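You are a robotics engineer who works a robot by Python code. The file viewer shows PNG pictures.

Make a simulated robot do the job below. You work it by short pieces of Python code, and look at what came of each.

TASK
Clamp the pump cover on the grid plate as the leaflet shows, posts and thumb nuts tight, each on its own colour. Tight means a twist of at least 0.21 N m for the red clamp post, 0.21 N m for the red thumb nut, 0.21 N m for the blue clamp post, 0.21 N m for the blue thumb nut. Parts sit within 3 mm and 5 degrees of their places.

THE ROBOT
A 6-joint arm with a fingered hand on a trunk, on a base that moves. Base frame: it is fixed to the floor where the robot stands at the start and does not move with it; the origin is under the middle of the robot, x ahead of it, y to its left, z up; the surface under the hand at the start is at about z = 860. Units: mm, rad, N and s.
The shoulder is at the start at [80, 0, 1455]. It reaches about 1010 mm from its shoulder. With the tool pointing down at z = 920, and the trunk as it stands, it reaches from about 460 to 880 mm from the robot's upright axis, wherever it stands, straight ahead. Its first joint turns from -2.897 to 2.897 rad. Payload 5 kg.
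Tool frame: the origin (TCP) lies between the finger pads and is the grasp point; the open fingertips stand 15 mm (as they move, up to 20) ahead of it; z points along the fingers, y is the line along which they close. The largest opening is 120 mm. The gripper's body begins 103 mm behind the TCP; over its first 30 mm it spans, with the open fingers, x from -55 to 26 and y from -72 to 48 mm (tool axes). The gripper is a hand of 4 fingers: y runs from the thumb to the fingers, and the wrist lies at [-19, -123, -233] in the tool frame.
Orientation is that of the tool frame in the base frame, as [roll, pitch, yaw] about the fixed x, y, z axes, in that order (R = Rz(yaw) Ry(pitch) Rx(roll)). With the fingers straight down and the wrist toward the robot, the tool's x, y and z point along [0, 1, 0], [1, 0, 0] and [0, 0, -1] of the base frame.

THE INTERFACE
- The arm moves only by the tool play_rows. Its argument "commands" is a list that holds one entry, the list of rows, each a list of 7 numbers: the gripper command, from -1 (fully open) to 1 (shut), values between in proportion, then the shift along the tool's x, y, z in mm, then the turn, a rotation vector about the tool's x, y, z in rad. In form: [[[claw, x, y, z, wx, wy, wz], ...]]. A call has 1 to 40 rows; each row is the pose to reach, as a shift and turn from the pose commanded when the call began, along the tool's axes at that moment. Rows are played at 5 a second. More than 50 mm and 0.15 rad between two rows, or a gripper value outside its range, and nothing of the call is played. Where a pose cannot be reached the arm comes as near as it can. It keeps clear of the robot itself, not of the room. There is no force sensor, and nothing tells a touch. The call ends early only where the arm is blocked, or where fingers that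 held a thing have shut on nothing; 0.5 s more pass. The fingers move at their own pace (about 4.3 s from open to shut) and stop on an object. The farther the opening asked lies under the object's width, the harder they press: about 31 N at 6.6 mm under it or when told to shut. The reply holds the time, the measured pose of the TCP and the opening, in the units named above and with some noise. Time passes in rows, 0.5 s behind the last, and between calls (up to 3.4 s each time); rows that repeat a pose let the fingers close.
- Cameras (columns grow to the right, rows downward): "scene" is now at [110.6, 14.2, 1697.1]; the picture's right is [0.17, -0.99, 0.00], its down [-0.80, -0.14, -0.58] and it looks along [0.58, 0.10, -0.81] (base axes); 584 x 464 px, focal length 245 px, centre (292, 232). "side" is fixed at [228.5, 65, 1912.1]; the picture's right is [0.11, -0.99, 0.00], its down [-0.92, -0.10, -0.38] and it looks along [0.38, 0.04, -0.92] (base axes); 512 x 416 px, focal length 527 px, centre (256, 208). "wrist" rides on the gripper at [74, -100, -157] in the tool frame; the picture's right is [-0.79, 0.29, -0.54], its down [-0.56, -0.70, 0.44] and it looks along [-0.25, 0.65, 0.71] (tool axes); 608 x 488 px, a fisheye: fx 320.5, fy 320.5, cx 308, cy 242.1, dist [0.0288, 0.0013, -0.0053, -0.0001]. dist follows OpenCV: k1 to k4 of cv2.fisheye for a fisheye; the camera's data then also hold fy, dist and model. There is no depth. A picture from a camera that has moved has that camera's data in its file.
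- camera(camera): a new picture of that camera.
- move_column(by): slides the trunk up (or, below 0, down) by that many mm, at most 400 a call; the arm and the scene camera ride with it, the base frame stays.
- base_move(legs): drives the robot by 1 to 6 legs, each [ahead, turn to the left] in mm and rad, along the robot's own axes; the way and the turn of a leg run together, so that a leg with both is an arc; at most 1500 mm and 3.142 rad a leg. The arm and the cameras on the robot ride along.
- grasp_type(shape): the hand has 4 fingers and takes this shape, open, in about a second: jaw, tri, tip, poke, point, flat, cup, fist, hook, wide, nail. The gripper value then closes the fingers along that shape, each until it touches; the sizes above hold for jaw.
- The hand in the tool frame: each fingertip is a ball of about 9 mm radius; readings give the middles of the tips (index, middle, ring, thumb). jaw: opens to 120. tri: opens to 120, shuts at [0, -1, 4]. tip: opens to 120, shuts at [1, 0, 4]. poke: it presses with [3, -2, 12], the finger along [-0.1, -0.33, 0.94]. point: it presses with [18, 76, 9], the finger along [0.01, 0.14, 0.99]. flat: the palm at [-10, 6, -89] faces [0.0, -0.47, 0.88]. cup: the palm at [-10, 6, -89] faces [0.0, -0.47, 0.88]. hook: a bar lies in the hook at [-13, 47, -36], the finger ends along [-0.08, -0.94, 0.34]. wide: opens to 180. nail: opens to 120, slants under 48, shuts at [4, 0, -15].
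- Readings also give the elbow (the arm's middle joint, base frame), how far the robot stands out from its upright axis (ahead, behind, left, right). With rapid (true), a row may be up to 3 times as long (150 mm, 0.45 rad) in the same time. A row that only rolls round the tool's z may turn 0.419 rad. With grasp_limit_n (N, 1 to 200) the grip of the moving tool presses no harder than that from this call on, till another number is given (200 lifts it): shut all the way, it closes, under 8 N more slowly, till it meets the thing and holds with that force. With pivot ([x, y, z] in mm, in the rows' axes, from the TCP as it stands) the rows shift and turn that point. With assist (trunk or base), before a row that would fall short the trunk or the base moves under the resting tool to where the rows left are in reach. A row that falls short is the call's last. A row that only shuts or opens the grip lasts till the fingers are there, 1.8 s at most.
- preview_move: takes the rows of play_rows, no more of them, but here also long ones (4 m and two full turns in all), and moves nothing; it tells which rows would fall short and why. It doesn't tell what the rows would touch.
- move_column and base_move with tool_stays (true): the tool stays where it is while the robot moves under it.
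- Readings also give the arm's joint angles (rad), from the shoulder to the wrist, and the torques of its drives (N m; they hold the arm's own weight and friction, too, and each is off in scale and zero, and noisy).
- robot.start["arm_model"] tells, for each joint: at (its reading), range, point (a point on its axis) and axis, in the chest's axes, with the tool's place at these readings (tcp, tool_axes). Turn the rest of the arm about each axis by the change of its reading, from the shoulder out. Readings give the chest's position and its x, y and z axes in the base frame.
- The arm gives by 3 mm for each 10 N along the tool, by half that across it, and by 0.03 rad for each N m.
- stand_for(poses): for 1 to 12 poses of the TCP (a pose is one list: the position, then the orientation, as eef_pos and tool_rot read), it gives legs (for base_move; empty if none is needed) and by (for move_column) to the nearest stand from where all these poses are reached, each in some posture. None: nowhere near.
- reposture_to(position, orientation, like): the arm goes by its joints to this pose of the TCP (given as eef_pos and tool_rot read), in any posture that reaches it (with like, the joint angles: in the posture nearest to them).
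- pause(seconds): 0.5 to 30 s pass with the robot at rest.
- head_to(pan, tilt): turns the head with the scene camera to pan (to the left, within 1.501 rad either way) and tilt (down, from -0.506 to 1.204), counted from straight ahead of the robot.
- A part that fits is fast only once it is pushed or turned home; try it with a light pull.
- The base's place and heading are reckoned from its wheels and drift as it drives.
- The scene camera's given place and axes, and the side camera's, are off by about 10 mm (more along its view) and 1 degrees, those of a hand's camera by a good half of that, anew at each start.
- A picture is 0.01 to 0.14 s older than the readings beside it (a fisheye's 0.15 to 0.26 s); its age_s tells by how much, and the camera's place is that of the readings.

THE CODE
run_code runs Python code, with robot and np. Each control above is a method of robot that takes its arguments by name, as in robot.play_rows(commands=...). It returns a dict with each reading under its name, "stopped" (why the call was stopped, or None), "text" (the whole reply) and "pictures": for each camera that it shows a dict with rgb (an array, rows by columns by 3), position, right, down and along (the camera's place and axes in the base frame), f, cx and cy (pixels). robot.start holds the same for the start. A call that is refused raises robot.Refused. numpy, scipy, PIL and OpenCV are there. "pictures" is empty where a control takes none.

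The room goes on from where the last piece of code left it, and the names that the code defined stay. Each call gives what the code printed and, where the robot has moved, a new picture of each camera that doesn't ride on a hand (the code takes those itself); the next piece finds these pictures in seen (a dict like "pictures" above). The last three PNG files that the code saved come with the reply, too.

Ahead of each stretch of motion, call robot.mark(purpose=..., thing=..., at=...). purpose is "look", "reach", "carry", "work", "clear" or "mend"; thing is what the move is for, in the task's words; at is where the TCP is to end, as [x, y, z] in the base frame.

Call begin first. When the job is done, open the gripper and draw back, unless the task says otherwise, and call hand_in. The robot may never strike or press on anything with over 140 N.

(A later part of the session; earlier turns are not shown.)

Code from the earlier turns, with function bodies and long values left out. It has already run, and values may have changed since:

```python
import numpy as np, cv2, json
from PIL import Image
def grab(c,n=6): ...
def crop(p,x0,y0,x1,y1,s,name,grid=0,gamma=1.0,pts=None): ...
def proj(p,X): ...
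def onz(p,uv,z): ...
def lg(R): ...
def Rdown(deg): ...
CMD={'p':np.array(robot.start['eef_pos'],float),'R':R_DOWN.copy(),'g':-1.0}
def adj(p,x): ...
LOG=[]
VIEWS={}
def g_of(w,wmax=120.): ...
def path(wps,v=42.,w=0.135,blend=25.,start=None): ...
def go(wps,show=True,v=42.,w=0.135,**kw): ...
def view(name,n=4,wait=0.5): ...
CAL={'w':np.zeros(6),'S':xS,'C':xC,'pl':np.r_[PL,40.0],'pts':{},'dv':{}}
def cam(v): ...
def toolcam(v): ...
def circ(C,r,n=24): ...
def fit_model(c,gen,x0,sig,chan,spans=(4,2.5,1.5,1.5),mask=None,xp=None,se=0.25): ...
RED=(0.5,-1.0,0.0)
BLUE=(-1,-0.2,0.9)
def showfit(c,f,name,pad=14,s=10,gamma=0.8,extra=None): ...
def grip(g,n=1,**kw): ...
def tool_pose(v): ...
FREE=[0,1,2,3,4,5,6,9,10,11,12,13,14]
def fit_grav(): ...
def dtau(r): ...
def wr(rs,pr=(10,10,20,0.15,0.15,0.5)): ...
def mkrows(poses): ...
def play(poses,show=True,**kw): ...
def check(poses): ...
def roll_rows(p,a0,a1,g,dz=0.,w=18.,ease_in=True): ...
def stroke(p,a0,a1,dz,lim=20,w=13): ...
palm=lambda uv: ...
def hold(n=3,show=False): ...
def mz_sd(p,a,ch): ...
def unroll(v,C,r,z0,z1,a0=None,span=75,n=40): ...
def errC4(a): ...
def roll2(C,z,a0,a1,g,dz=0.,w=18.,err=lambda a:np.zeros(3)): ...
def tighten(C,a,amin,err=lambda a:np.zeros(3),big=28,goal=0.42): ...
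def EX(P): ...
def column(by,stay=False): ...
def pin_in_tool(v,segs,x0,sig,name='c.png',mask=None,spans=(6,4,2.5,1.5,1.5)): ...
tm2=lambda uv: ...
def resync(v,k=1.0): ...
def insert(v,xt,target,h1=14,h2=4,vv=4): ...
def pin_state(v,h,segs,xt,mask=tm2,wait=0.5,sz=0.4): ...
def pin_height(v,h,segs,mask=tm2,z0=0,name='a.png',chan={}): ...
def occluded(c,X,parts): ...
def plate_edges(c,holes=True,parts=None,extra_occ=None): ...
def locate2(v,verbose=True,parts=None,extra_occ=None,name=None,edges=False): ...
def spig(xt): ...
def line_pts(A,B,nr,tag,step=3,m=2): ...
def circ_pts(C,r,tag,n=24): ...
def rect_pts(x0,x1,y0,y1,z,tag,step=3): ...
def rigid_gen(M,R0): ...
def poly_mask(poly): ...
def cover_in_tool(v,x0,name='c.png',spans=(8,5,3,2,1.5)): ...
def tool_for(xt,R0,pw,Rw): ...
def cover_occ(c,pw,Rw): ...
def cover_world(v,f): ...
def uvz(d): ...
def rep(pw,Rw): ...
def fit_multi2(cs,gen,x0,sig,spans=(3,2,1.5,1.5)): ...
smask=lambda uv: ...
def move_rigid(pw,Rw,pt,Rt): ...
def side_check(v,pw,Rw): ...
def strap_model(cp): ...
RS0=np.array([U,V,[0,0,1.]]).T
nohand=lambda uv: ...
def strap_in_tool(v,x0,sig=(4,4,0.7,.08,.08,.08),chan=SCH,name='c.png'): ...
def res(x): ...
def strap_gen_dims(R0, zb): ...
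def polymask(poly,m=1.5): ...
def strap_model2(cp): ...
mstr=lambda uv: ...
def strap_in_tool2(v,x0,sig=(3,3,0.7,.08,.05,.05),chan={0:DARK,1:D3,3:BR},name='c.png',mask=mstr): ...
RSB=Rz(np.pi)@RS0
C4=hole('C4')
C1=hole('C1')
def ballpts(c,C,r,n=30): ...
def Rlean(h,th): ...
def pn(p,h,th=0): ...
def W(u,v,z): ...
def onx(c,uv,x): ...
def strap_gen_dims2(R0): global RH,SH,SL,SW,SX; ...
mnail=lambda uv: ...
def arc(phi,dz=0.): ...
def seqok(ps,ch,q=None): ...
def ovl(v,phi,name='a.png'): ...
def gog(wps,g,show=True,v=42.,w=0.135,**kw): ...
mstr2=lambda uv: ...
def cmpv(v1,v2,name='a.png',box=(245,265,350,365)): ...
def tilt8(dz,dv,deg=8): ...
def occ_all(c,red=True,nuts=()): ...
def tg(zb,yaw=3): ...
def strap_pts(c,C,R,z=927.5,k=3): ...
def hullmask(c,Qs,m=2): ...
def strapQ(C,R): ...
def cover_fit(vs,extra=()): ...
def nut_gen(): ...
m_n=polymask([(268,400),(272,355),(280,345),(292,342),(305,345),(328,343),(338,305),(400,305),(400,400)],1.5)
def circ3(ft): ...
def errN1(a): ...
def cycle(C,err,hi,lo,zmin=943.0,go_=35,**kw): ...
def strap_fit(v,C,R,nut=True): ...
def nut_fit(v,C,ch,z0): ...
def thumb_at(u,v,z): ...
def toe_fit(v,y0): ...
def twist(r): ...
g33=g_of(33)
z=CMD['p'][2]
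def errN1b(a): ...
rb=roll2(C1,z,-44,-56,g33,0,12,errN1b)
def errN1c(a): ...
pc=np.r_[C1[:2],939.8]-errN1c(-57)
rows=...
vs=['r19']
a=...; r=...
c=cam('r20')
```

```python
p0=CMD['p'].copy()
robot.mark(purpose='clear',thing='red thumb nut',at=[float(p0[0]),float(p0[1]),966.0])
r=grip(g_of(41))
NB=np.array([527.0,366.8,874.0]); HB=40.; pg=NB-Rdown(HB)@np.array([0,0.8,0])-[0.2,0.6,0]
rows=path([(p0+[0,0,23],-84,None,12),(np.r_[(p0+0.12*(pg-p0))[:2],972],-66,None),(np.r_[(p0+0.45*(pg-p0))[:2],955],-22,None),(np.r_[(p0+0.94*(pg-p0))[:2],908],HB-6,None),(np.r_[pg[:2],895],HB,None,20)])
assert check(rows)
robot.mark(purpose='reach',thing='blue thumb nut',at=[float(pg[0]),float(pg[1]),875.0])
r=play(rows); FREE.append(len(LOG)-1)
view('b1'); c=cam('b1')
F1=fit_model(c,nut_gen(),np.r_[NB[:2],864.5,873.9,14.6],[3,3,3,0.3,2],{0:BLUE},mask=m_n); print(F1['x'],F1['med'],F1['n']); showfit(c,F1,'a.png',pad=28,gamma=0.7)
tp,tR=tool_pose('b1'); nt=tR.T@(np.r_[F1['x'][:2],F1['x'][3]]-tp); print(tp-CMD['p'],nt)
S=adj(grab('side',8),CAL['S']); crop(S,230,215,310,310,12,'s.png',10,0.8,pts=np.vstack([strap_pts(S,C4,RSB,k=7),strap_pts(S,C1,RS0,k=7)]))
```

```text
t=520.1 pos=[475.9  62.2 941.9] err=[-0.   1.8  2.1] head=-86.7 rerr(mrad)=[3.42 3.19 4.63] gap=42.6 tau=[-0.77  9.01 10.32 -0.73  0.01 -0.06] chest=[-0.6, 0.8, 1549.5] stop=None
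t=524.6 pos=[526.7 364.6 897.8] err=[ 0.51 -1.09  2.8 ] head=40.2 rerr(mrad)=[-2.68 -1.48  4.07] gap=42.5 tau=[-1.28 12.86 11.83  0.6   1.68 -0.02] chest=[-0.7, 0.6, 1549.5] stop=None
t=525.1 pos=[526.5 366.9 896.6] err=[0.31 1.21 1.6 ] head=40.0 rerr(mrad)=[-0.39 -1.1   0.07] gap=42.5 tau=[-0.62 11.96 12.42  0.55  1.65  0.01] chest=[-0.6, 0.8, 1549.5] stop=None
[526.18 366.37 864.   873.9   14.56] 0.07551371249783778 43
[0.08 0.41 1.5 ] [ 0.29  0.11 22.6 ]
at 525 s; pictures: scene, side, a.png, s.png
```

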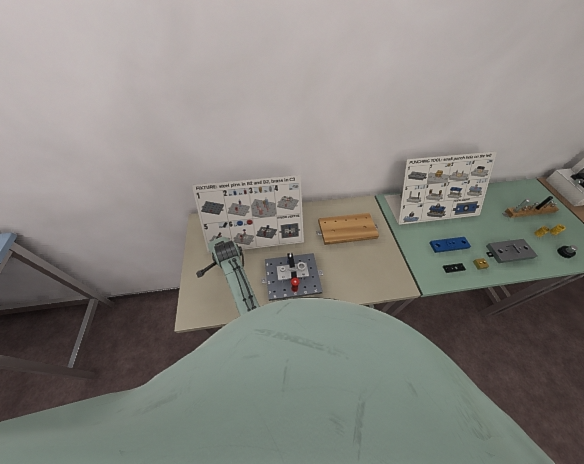

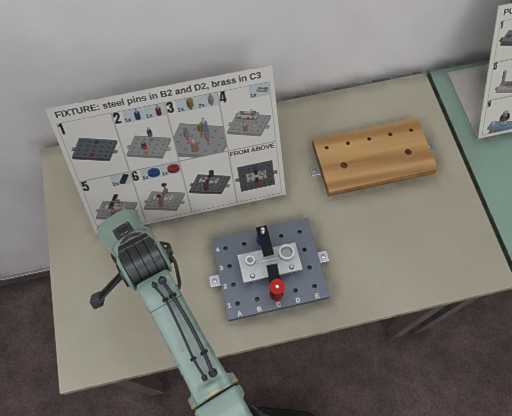

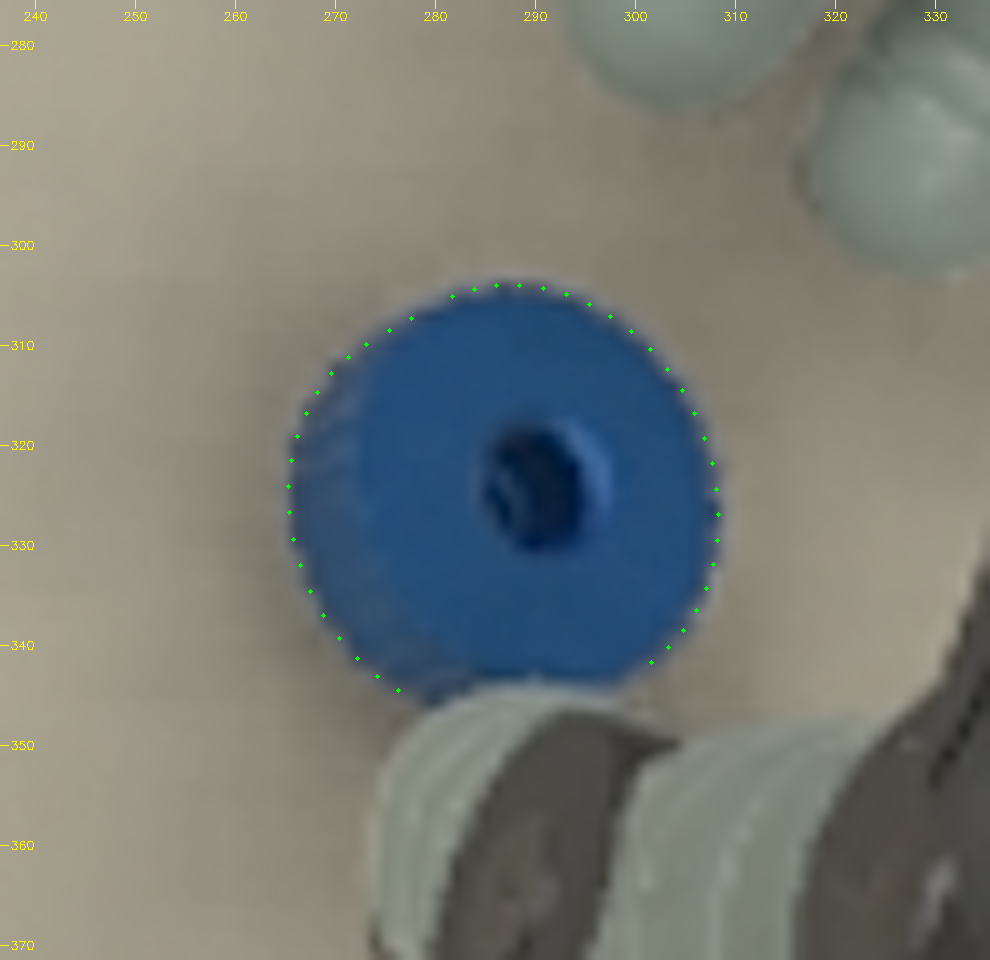

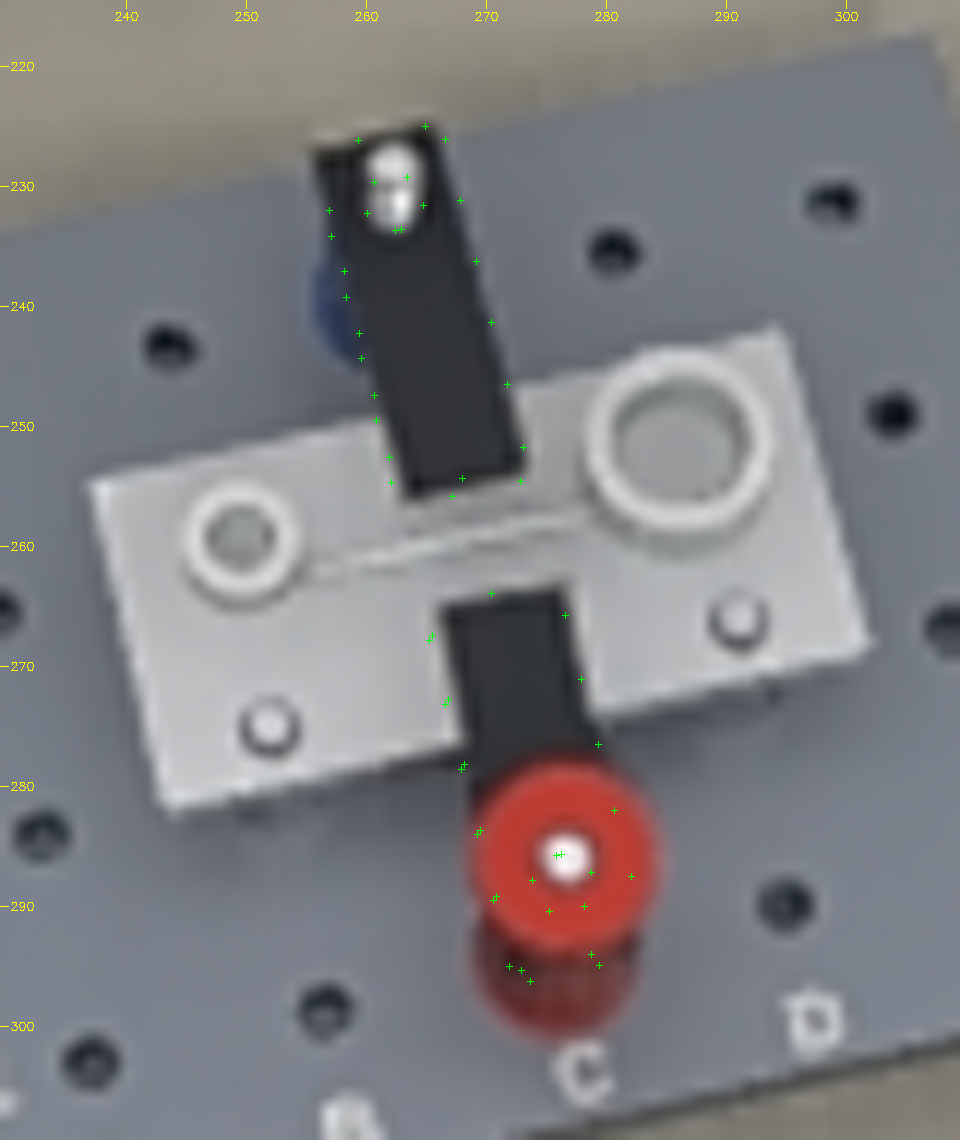

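```python
pa=CMD['p']+CMD['R']@np.array([nt[0],nt[1]-0.85,0]); pa[2]=872.8
rows=path([(pa+[0,0,7],None,None,8),(pa,None,None,3)]); rows+=[(pa,CMD['R'],1.0)]
r=play(rows,grasp_limit_n=10); print(wr(r),r['fingertips'],circ3(r['fingertips']))
view('b2',wait=0); cmpv('r3','b2','b.png',box=(260,265,350,365))
assert 20<r['finger_gap']<25 and 20.8<circ3(r['fingertips'])[1]<23
NT=np.array([-0.1,0.7,1.5]); A0=138.
pt=np.r_[C4[:2],964.5]-Rdown(A0)@np.r_[NT[:2],0]-[0.8,0.3,0]; p0=CMD['p'].copy()
robot.mark(purpose='carry',thing='blue thumb nut',at=[float(pt[0]),float(pt[1]),949.0])
r=go([(p0+[0,0,10],None,None,8),(np.r_[(p0+0.15*(pt-p0))[:2],925],54,None,30),(np.r_[(p0+0.55*(pt-p0))[:2],968],92,None),(np.r_[(p0+0.95*(pt-p0))[:2],967],132,None),(pt,A0,None,14)]); FREE.append(len(LOG)-1); print(wr(r),r['fingertips'])
view('b3'); locate2('b3',extra_occ=occ_all(cam('b3'),nuts=1),name='w.png'); cmpv('r4','b3',box=(260,265,350,365))
tp,tR=tool_pose('b3'); print(tp-CMD['p'],'nut-C4',tp+tR@NT-C4,np.degrees(lg(tR@CMD['R'].T)))
c=cam('b3'); crop(c,235,270,345,385,9,'b.png',10,0.6,pts=np.vstack([proj(c,circ(np.r_[C4[:2],927.8],4,8)),proj(c,circ(C4,14.5,24)),proj(toolcam('b3'),circ(NT,14.6,24)),proj(toolcam('b3'),circ(NT,5,10))]))
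```

```text
t=528.3 pos=[523.8 366.4 875.3] err=[-1.64  0.97  2.5 ] head=40.0 rerr(mrad)=[-1.79  0.58  0.07] gap=21.0 tau=[-0.84 11.63 11.25  0.53  1.6  -0.03] chest=[-0.9, 0.7, 1549.5] stop=None
[-0.55 -0.75  2.67 -0.02  0.03  0.03] [[11.3, 16.1, 4.8], [-11.5, 17.4, 4.5], [-33.4, -8.2, -71.7], [0.6, -22.5, 2.3]] (array([-1.13, -1.24]), np.float64(21.331305709257414))
t=531.9 pos=[589.9  97.7 968.2] err=[-0.32  0.09  3.7 ] head=138.1 rerr(mrad)=[1.06 1.18 1.83] gap=20.4 tau=[-1.37 17.85  9.22  1.09 -0.67  0.01] chest=[-0.4, 0.9, 1549.5] stop=None
[-0.06 -0.6   0.86  0.16 -0.05 -0.02] [[11.3, 16.1, 4.8], [-11.5, 17.4, 4.5], [-32.8, -5.6, -78.1], [0.6, -22.5, 2.3]]
t=532.4 pos=[589.9  97.7 967.9] err=[-0.32  0.09  3.4 ] head=138.0 rerr(mrad)=[-0.4  -0.44  0.83] gap=20.8 tau=[-0.98 18.   10.05  1.2  -0.76  0.02] chest=[-0.4, 0.8, 1549.5] stop=None
b3 dv [-0.65  0.9   0.83] [0.63 0.03 0.45] 111 med 0.3
[-0.68  0.96  2.53] nut-C4 [-1.49  0.66 87.46] [0.02 0.01 0.08]
at 532 s; pictures: scene, side, w.png, a.png, b.png
```

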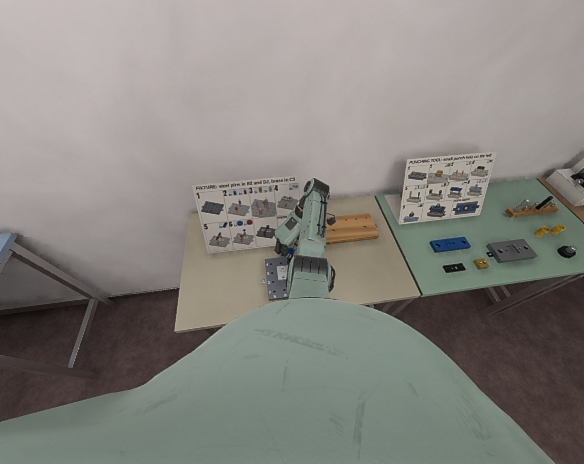

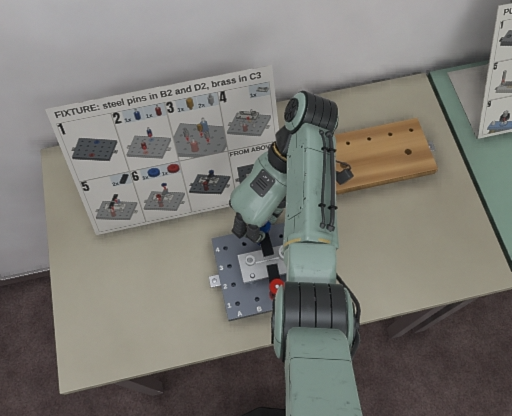

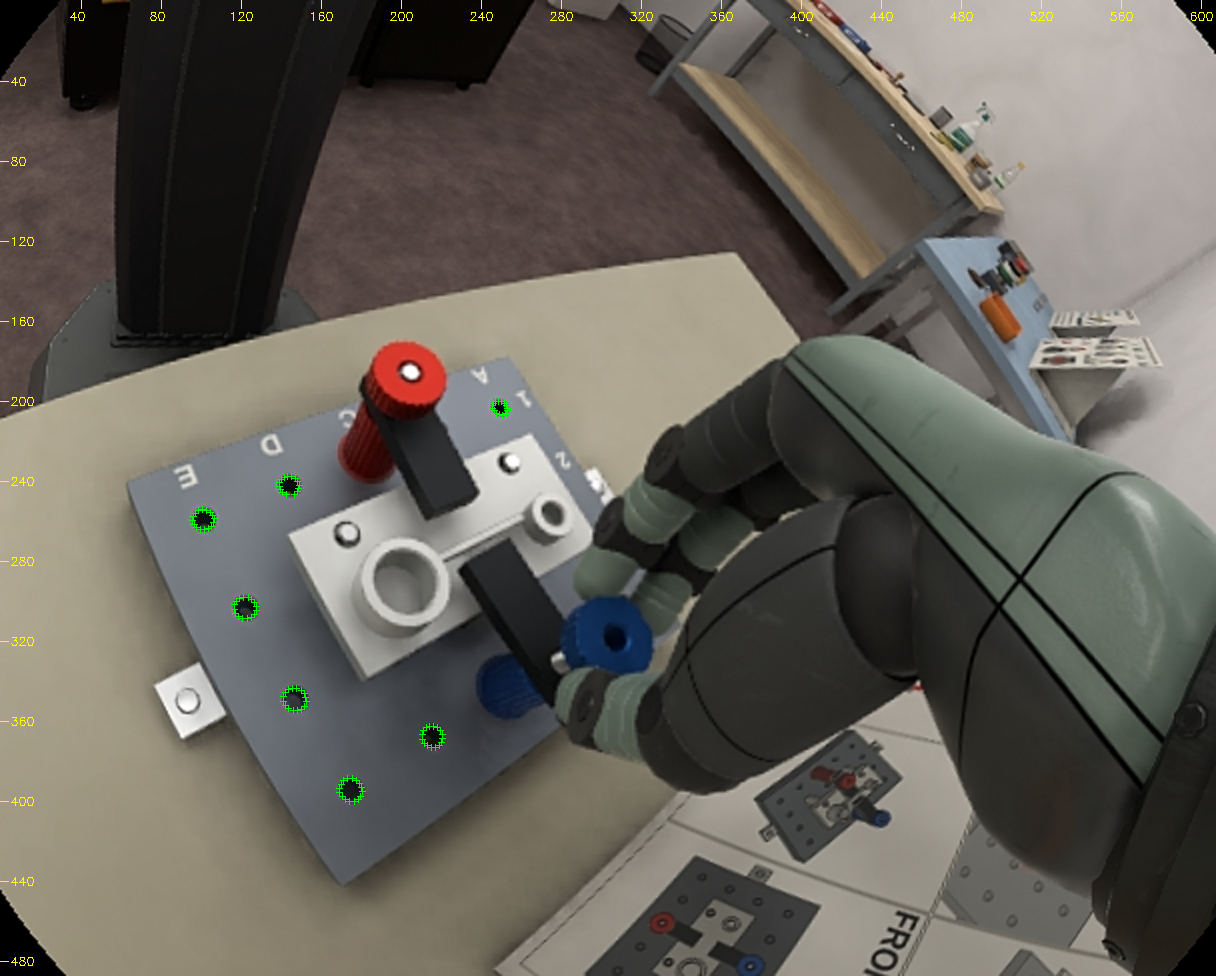

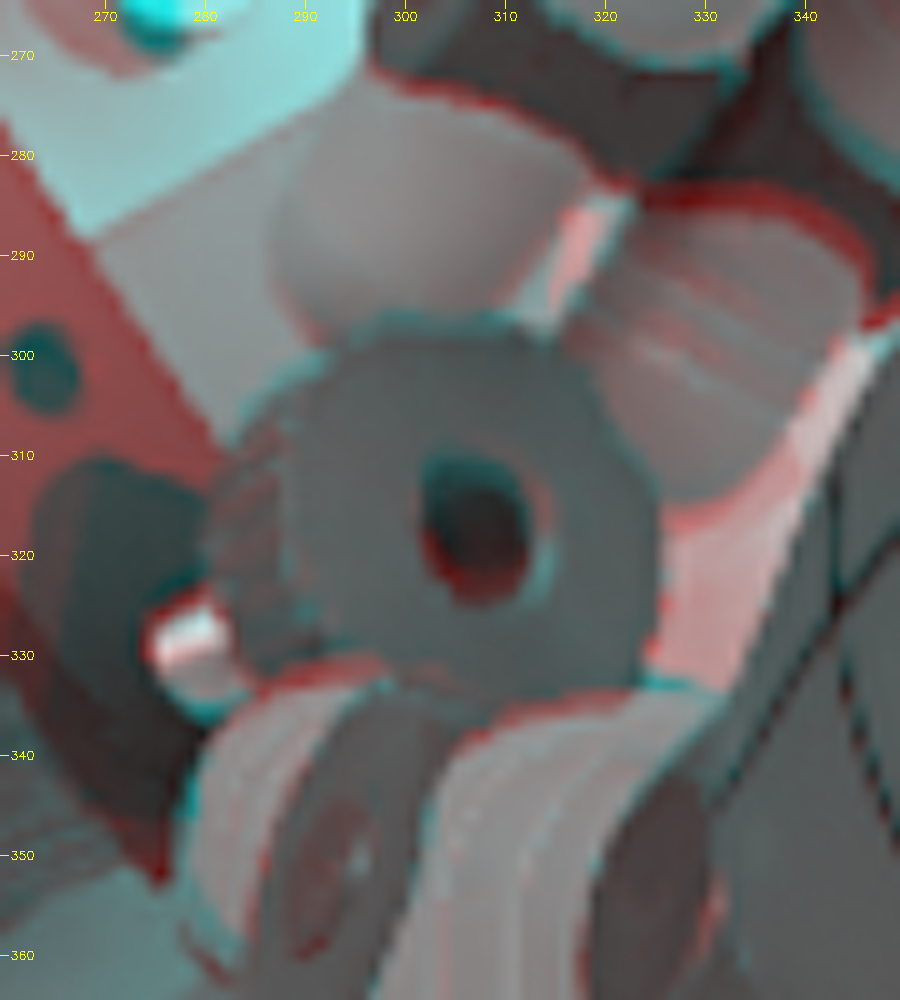

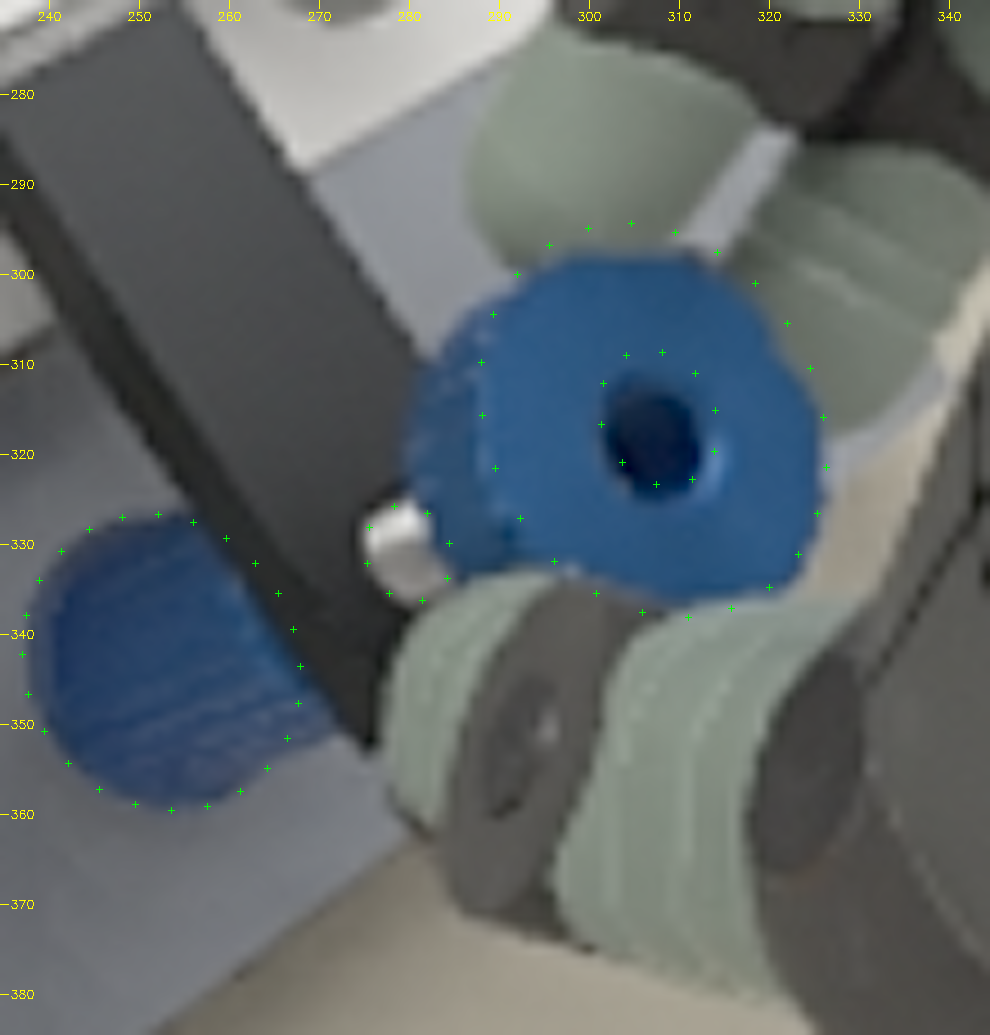

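```python
t_=toolcam('b3'); NT=onz(t_,np.array([307.3,318.6]),1.5)+(np.array([-0.05,0.65,1.5])-onz(t_,np.array([307.6,316.0]),1.5)); print(NT)
d=np.r_[(C4-(tp+tR@NT))[:2],0]; p1=CMD['p']+d; print(d)
r=go([(p1-[0,0,5],None,None,3),(p1-[0,0,11.5],None,None,2.5)]); w_=wr(r); print(w_,r['fingertips'])
if w_[2]<3:
    r=go([(p1-[0,0,19.7],None,None,3)]); w_=wr(r); print(w_,r['fingertips'])
view('b4',wait=0); locate2('b4',extra_occ=occ_all(cam('b4'),nuts=1))
tp,tR=tool_pose('b4'); print(tp-CMD['p'],'nut-C4',tp+tR@NT-C4); strap_fit('b4',C4,RSB)
crop(cam('b4'),235,270,345,385,9,'b.png',10,0.6)
```

```text
[-0.46 -1.11  1.5 ]
[-0.1   0.27  0.  ]
t=534.0 pos=[590.9 100.  954.4] err=[0.78 2.12 1.4 ] head=138.0 rerr(mrad)=[-1.88  0.9   0.84] gap=20.7 tau=[-0.81 18.63  9.84  1.16 -0.68 -0.09] chest=[-0.5, 0.8, 1549.5] stop=None
[-0.64  0.02 -0.43  0.05 -0.01 -0.07] [[11.1, 16.9, 4.0], [-11.5, 17.4, 4.5], [-32.8, -5.6, -78.1], [-0.2, -22.3, 3.0]]
t=535.2 pos=[589.3  99.6 948.6] err=[-0.82  1.72  3.8 ] head=138.1 rerr(mrad)=[1.06 1.18 1.83] gap=20.8 tau=[-0.74 17.46  9.58  0.87  0.25 -0.21] chest=[-1.4, -0.5, 1550.5] stop=None
[-2.7  -0.23  3.97  0.06  0.02 -0.04] [[11.1, 16.9, 4.0], [-12.1, 16.3, 3.9], [-32.8, -5.6, -78.1], [-0.2, -22.3, 3.0]]
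b4 dv [-0.63  1.13  1.84] [ 0.1  -1.12  0.68] 110 med 0.34
[-0.86  1.78  4.17] nut-C4 [-0.18  0.82 69.4 ]
b4 strap [ 0.45  0.4  51.26] rot [-0.02 -0.28  1.78] 0.11 50
at 535 s; pictures: scene, side, b.png
```

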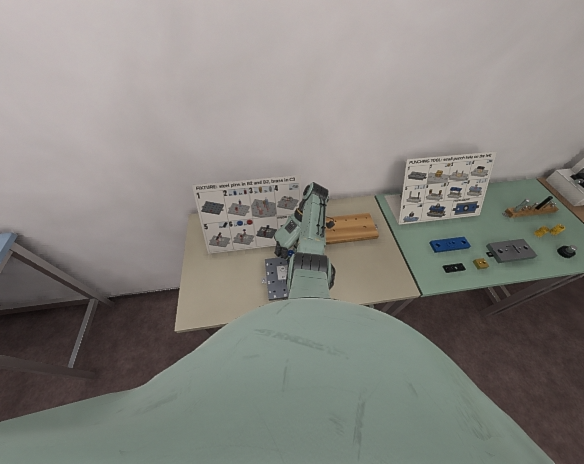

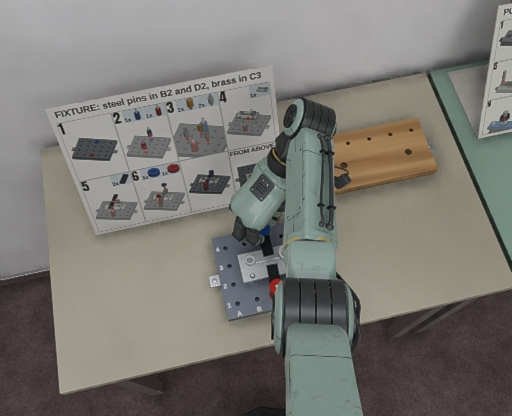

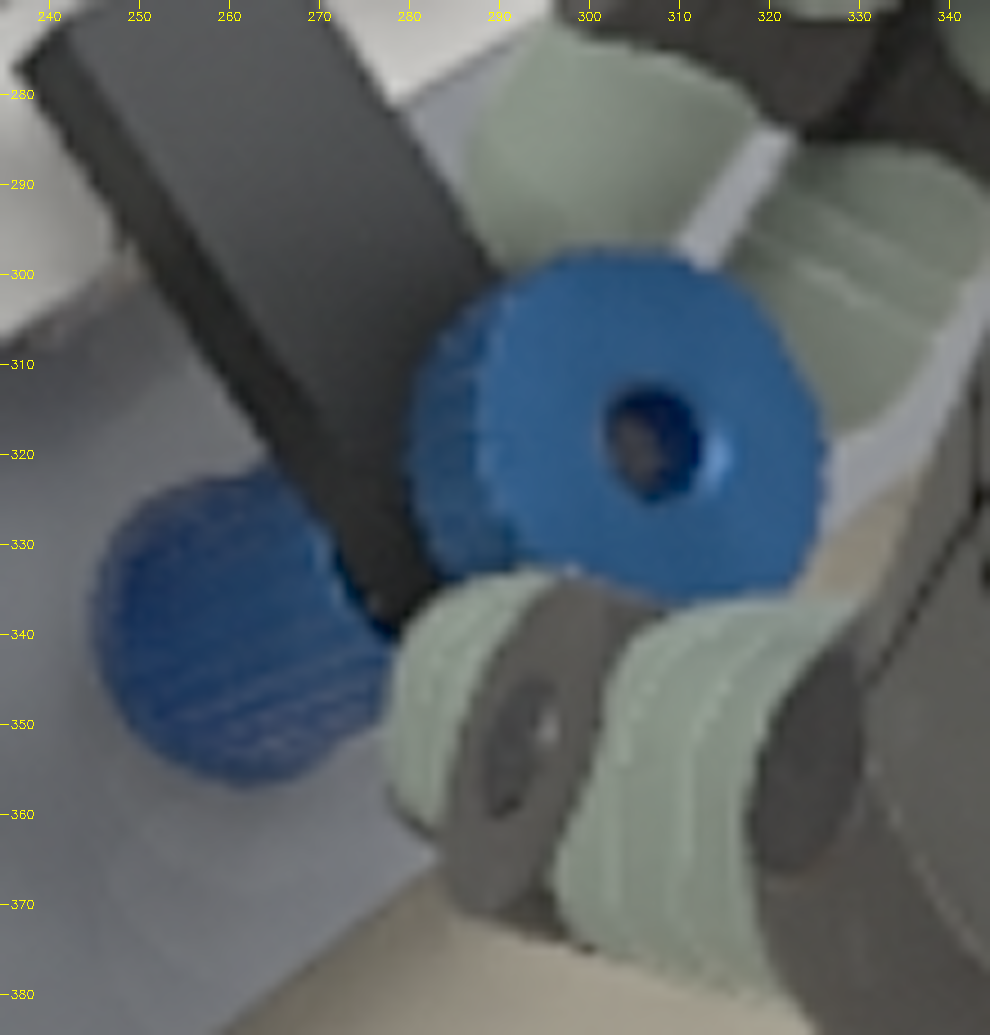

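```python
def armerr4(a): return np.array([np.interp(a,[-110,138],[0.3,-0.3]),np.interp(a,[-110,138],[0.5,1.1]),0])
def errN4a(a): return armerr4(a)+Rdown(a)@np.array([-0.4,-0.9,0])
def errN4(a): return armerr4(a)+Rdown(a)@np.array([0,0.2,0])
robot.mark(purpose='work',thing='blue thumb nut',at=[float(C4[0]),float(C4[1]),944.0])
print(np.r_[C4[:2],0]-errN4a(138)-CMD['p'])
rows=roll2(C4,CMD['p'][2],138,-108,1.0,-0.6,13,errN4a); assert check(rows)
r=play(rows); print(wr(r),r['fingertips'])
zc=CMD['p'][2]; f0=wr(r)[2]
r=play([(CMD['p']+[0,0,2.5],CMD['R'],1.0),(CMD['p']+[0,0,4.5],CMD['R'],1.0)]); print('pull',wr(r),r['fingertips']); f1=wr(r)[2]; print('neutral',zc+4.5*f0/(f0-f1))
view('b5',wait=0); locate2('b5',extra_occ=occ_all(cam('b5'),nuts=1),name='w.png')
tp,tR=tool_pose('b5'); print(tp-CMD['p'],'nut-C4',tp+tR@NT-C4); crop(cam('b5'),235,270,345,385,9,'b.png',10,0.6)
```

```text
[  -0.19   -0.22 -944.8 ]
t=539.7 pos=[590.3  97.4 948. ] err=[-0.07  0.44  3.8 ] head=-107.8 rerr(mrad)=[-5.57 -5.56  3.15] gap=22.1 tau=[-0.87 15.23  8.51 -0.01 -0.26 -0.05] chest=[-0.1, 0.7, 1549.7] stop=None
[-0.55 -0.89  3.99  0.   -0.12  0.15] [[11.1, 16.9, 4.0], [-10.6, 16.5, 3.1], [-32.8, -5.6, -78.1], [-0.2, -22.3, 3.0]]
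t=540.4 pos=[590.7  97.9 948.1] err=[ 0.33  0.94 -0.6 ] head=-108.0 rerr(mrad)=[-5.29 -1.43  0.15] gap=21.7 tau=[-1.09 19.31 11.38 -1.11 -0.03  0.15] chest=[0.3, 0.7, 1549.6] stop=None
pull [-2.43 -0.89 -3.16  0.09  0.04  0.06] [[10.7, 17.1, 5.3], [-10.6, 16.5, 3.1], [-32.8, -5.6, -78.1], [-0.2, -22.3, 3.0]]
neutral 946.7100872436177
b5 dv [-0.57 -0.32 -0.8 ] [ 0.14  0.49 -0.58] 103 med 0.17
[-0.25 -0.11 -0.79] nut-C4 [-0.54 -0.41 68.34]
at 540 s; pictures: scene, side, w.png, b.png
```

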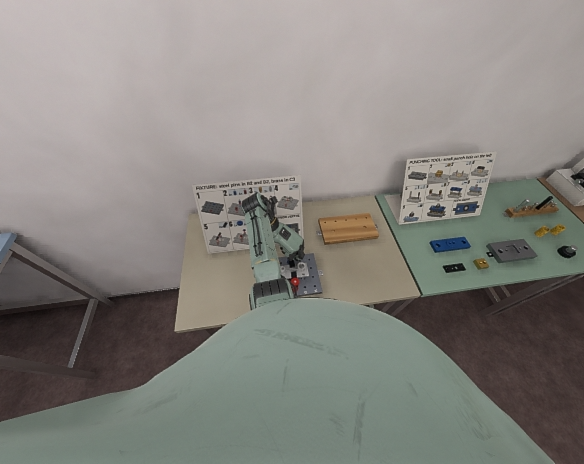

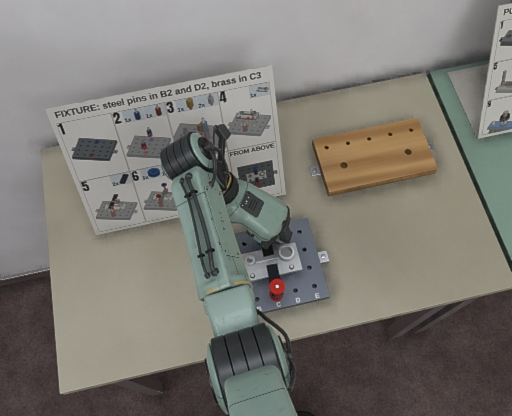

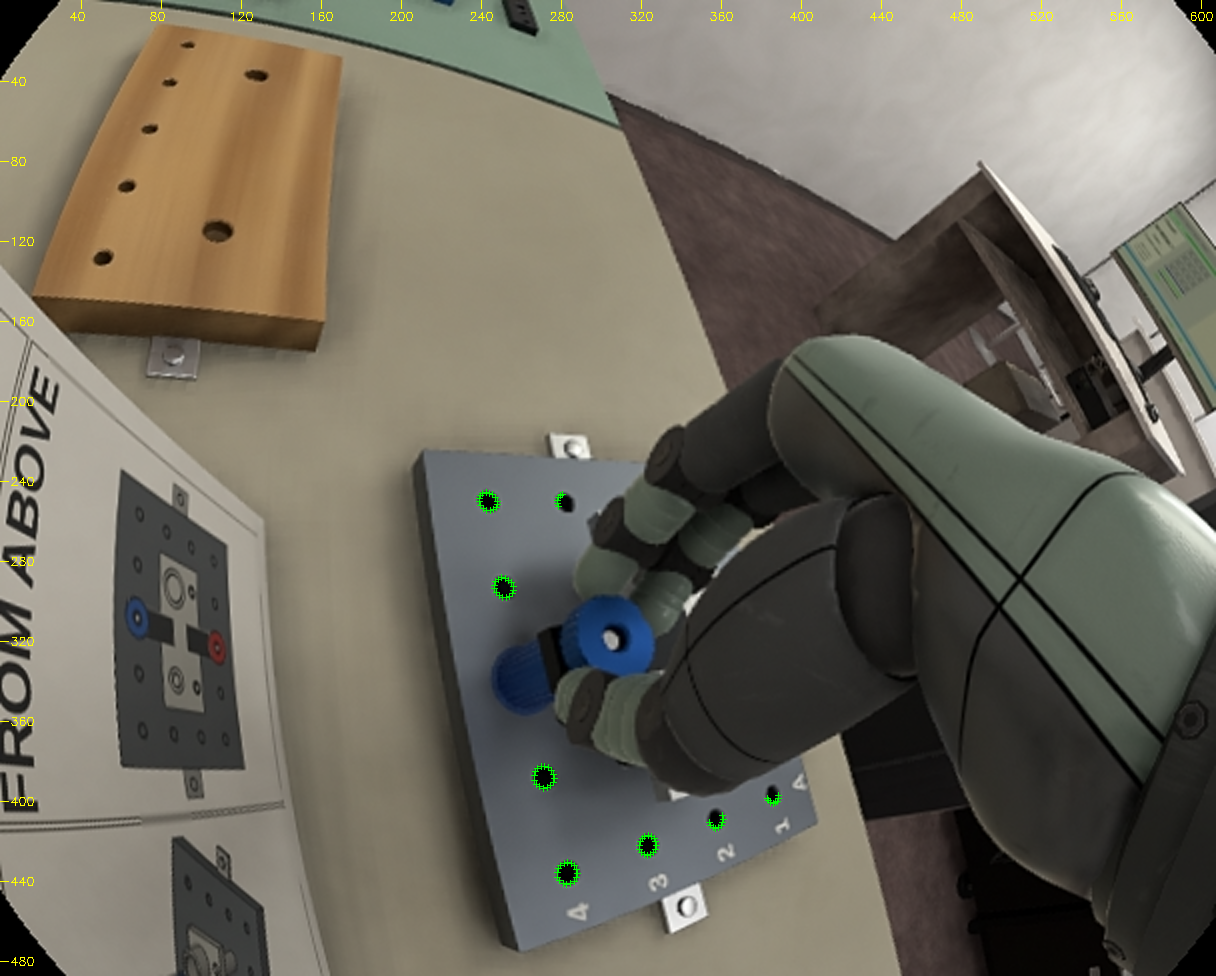

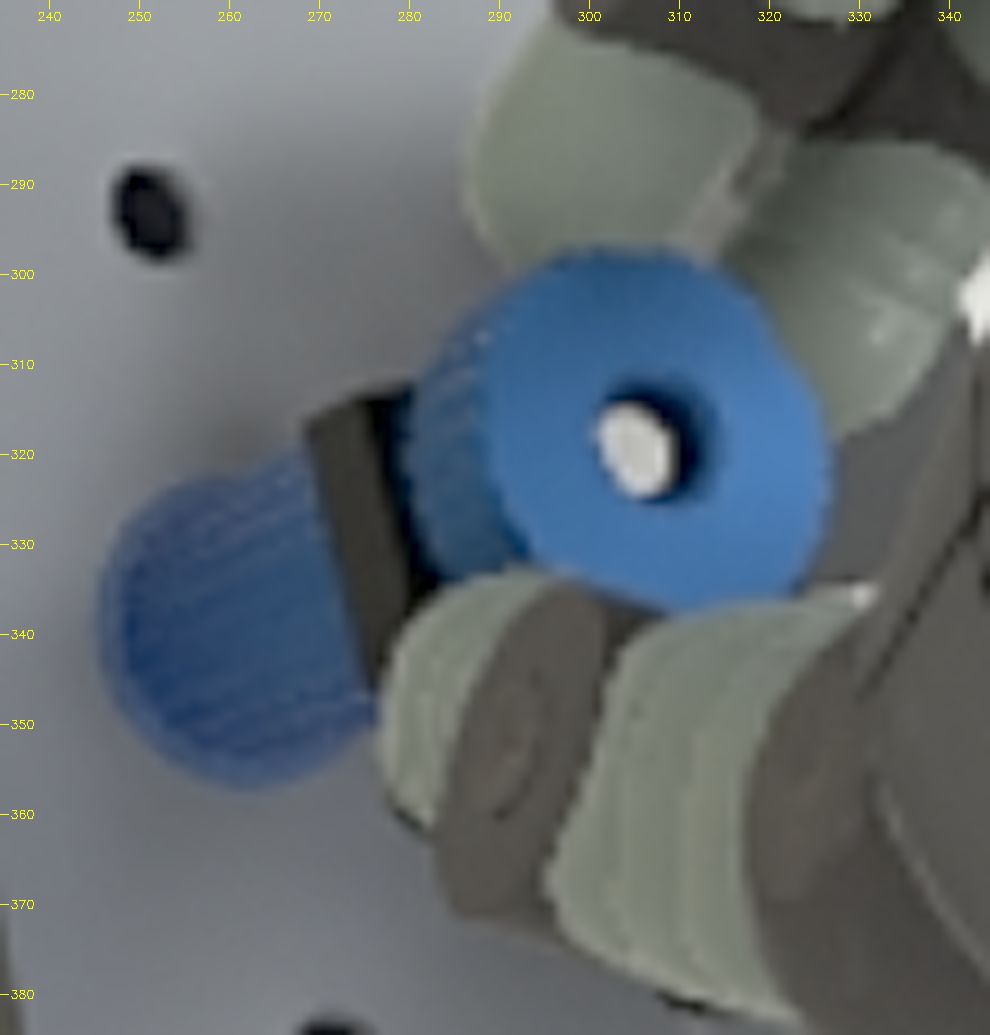

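```python
ST=dict(z=946.3,a=-108.,tot=246.)
for i in range(4):
    r,w_=cycle(C4,errN4,158,-108,zmin=944.8,go_=34)
    if w_[5]>0.25 or abs(w_[2])>6 or r['fingertips'][3][0]<-3: break
view('b6',wait=0); crop(cam('b6'),235,270,345,385,9,'b.png',10,0.6)
```

```text
t=551.1 pos=[588.9  98.5 946.6] err=[-1.43  0.37  1.22] head=-108.0 rerr(mrad)=[-5.32  1.73 -0.84] gap=21.5 tau=[-1.54 16.07  9.9   0.   -0.57 -0.15] chest=[0.7, -0.2, 1549.4] stop=None
   tot 512.0 [ 0.75 -1.94  0.31 -0.09 -0.05  0.03] [[11.0, 19.3, 5.8], [-11.7, 18.7, 4.8], [-33.7, -4.8, -77.3], [-1.2, -22.4, 3.1]]
t=561.8 pos=[590.1  99.  945.9] err=[-0.23  0.87  1.1 ] head=-107.7 rerr(mrad)=[-1.82 -0.46  5.16] gap=22.3 tau=[-0.27 16.36  9.82 -0.46 -0.54 -0.08] chest=[0.7, -0.2, 1549.4] stop=None
   tot 778.0 [-0.15  0.06  0.12 -0.12 -0.1   0.06] [[11.0, 19.3, 5.8], [-11.4, 18.4, 3.7], [-33.7, -4.8, -77.3], [0.0, -22.3, 2.4]]
t=572.5 pos=[590.8  97.7 946.4] err=[ 0.47 -0.43  1.6 ] head=-108.0 rerr(mrad)=[-2.77 -0.15  0.16] gap=22.6 tau=[-0.52 15.66  9.94 -0.72 -1.74 -0.1 ] chest=[1.1, 0.1, 1549.3] stop=None
   tot 1044.0 [ 3.82  0.67 -3.58 -0.07 -0.03  0.07] [[11.0, 19.3, 5.8], [-11.4, 18.4, 3.7], [-34.3, -4.6, -78.3], [0.0, -22.3, 2.4]]
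t=583.2 pos=[590.9  99.4 946.6] err=[0.57 1.27 1.8 ] head=-107.8 rerr(mrad)=[-2.41 -5.53  4.16] gap=20.3 tau=[-0.54 17.73 11.2  -0.73 -0.44  0.  ] chest=[0.8, -0.1, 1549.4] stop=None
   tot 1310.0 [-0.68 -0.46 -2.75 -0.13 -0.02  0.05] [[12.0, 18.4, 5.1], [-10.3, 18.2, 4.4], [-34.3, -4.6, -78.3], [0.0, -22.3, 2.4]]
at 583 s; pictures: scene, side, b.png
```

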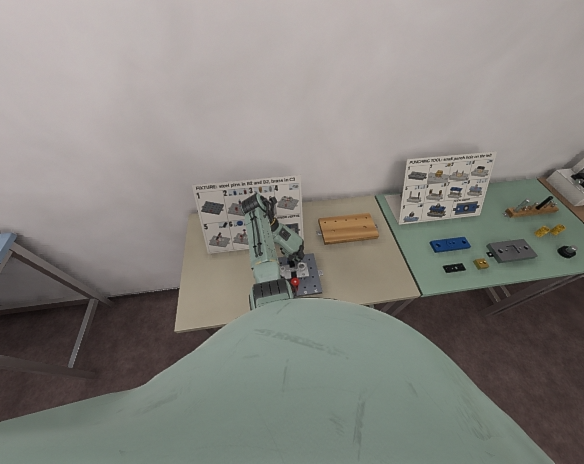

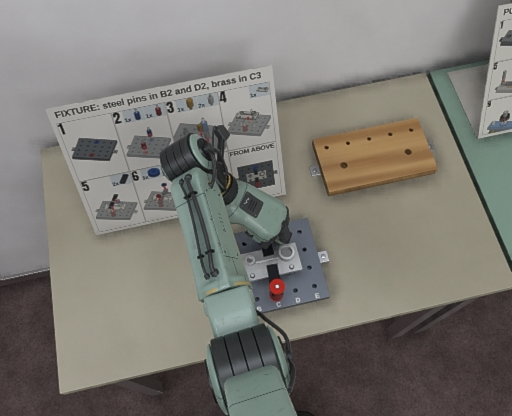

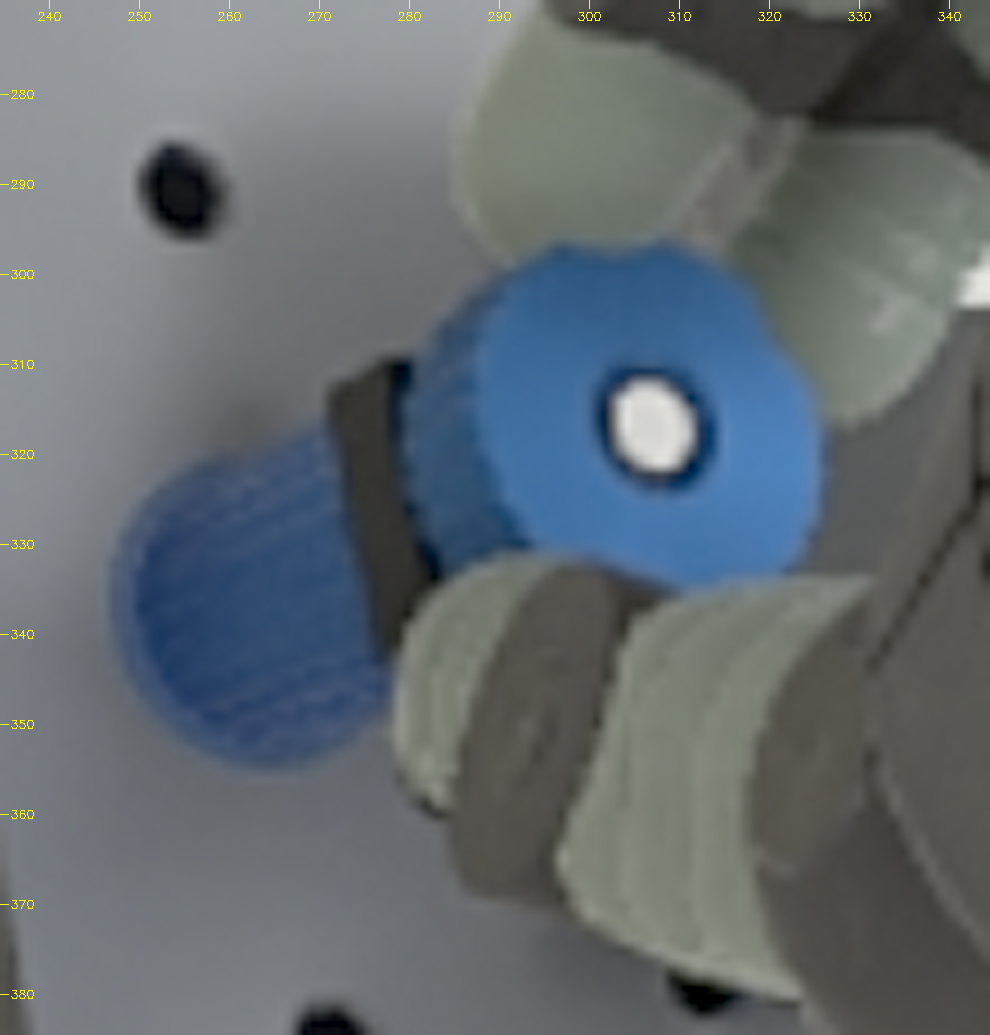

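```python
g34=g_of(34)
rows=[(CMD['p'],CMD['R'],g34)]+roll2(C4,944.8,-108,138,g34,0,19,errN4); assert check(rows)
r=play(rows)
r=play([(CMD['p']-[0,0,0.6],CMD['R'],g34),(CMD['p']-[0,0,0.6],CMD['R'],1.0)]); print(wr(r),r['fingertips'])
view('b7',wait=0); locate2('b7',extra_occ=occ_all(cam('b7'),nuts=1)); F=strap_fit('b7',C4,RSB); strap_fit('b7',C1,RS0); nut_fit('b7',C4,BLUE,943.5); print(tool_pose('b7')[0]-CMD['p'])
c=cam('b7'); crop(c,205,250,365,385,8,'b.png',10,0.6,pts=strap_pts(c,C4,RSB,928))
```

```text
t=588.4 pos=[591.1  97.9 947.2] err=[0.08 0.68 2.4 ] head=138.3 rerr(mrad)=[ 1.92 -3.86  4.83] gap=32.6 tau=[-1.56 18.93  9.21  1.08 -0.71 -0.01] chest=[-0.0, 0.3, 1549.8] stop=None
t=589.9 pos=[591.1  98.3 946.8] err=[0.08 1.08 2.6 ] head=137.9 rerr(mrad)=[-0.99 -2.6  -1.17] gap=19.5 tau=[-0.85 18.21  9.3   1.2  -0.71 -0.04] chest=[0.3, 0.5, 1549.8] stop=None
[-0.2  -0.21  0.33  0.02 -0.03 -0.  ] [[12.5, 18.0, 5.1], [-11.6, 18.5, 4.5], [-33.0, -8.3, -71.0], [0.2, -21.3, 3.6]]
b7 dv [0.32 0.35 0.85] [ 0.23 -0.76  0.44] 111 med 0.34
b7 strap [ 0.77  0.13 51.38] rot [ 0.23 -0.07  1.74] 0.08 50
b7 strap [ 0.23  0.3  51.11] rot [ 0.13  0.16 -2.42] 0.1 57
b7 nut [0.15 0.04] [56.17 66.5 ] 14.52 0.11 21
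[0.41 0.88 2.1 ]
at 590 s; pictures: scene, side, b.png
```

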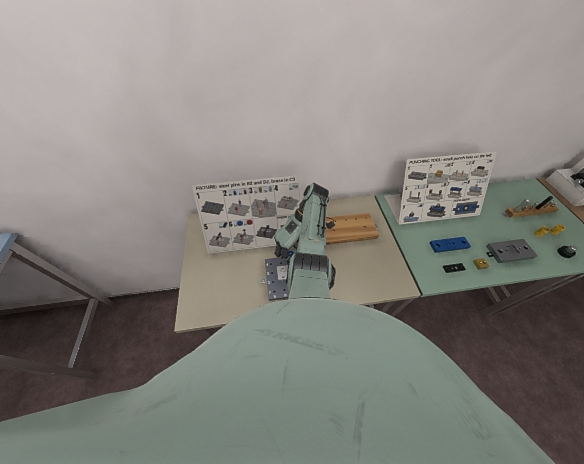

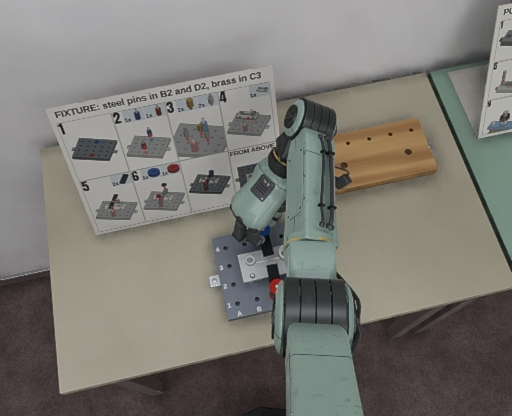

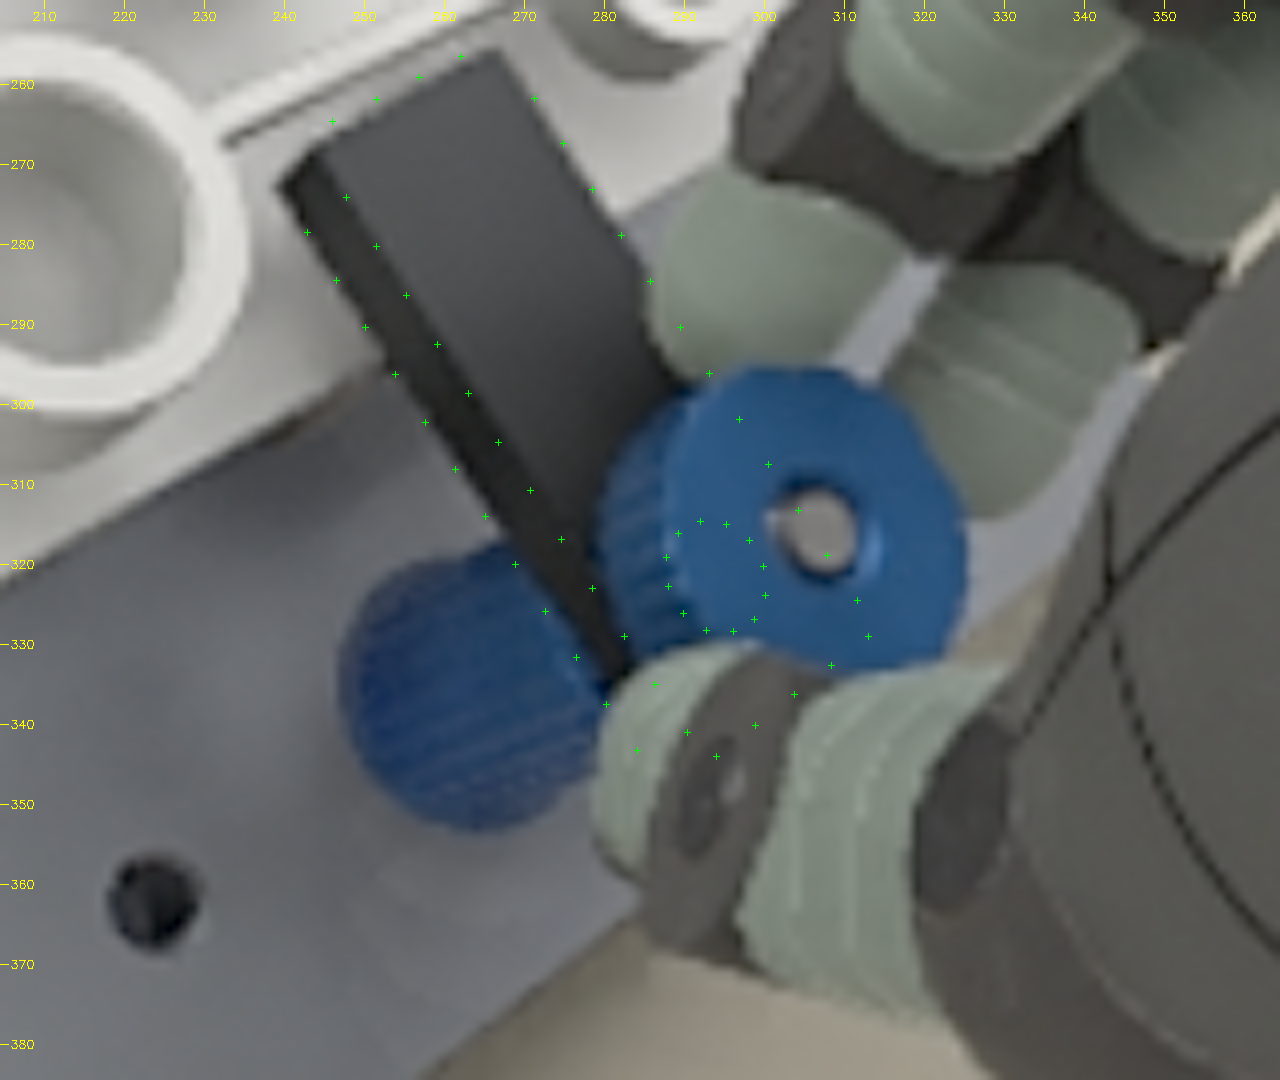

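```python
rows=roll2(C4,944.2,138,-27,1.0,0.3,13,errN4); assert check(rows)
r=play(rows); print(wr(r),np.round(twist(LOG[-1]),2),r['fingertips'])
pc=np.r_[C4[:2],939.6]-errN4(-27); R27=Rdown(-27); g30=g_of(31)
r=play([(CMD['p'],R27,g30),(pc+[0,0,2],R27,g30),(pc,R27,g30)]); print(wr(r),np.round(twist(LOG[-1]),2),r['fingertips'])
assert wr(r)[2]<2.2
view('b8',wait=0); locate2('b8',extra_occ=occ_all(cam('b8'),nuts=1)); tp,tR=tool_pose('b8'); print(tp-CMD['p'],'nut in tool',tR.T@(C4+[0,0,65.3]-tp),lg(tR@CMD['R'].T)*1000)
c=cam('b8'); crop(c,225,260,365,400,8,'b.png',10,0.6,pts=strap_pts(c,C4,RSB,928))
```

```text
t=593.3 pos=[589.   99.3 944.8] err=[-1.29  1.46  0.3 ] head=-26.9 rerr(mrad)=[-0.77 -8.13  1.43] gap=20.5 tau=[-0.21 11.66 12.88 -0.86  1.57  0.  ] chest=[-0.1, -0.3, 1550.9] stop=None
[-0.78  0.93 -2.04  0.02  0.03  0.03] [ 0.03  1.43 -0.8 ] [[12.5, 18.0, 5.1], [-11.1, 19.3, 4.6], [-34.3, -5.4, -78.2], [-0.8, -21.0, 3.1]]
t=595.1 pos=[589.9  98.6 940.6] err=[-0.39  0.76  1.  ] head=-26.8 rerr(mrad)=[-0.75 -5.89  3.44] gap=30.5 tau=[-0.74  9.47 12.22 -0.45  1.33 -0.03] chest=[-0.6, -0.4, 1550.9] stop=None
[ 0.76  0.24 -0.42 -0.03  0.15 -0.03] [-0.03  3.44 -1.3 ] [[12.0, 25.5, 4.6], [-11.1, 23.8, 5.4], [-32.6, -8.8, -66.3], [-1.3, -26.0, 3.5]]
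b8 dv [0.24 0.61 0.52] [-1.12 -0.26 -0.94] 80 med 0.37
[0.04 0.76 1.27] nut in tool [-0.02  0.29 -2.5 ] [-1.84 -4.35  2.12]
at 595 s; pictures: scene, side, b.png
```

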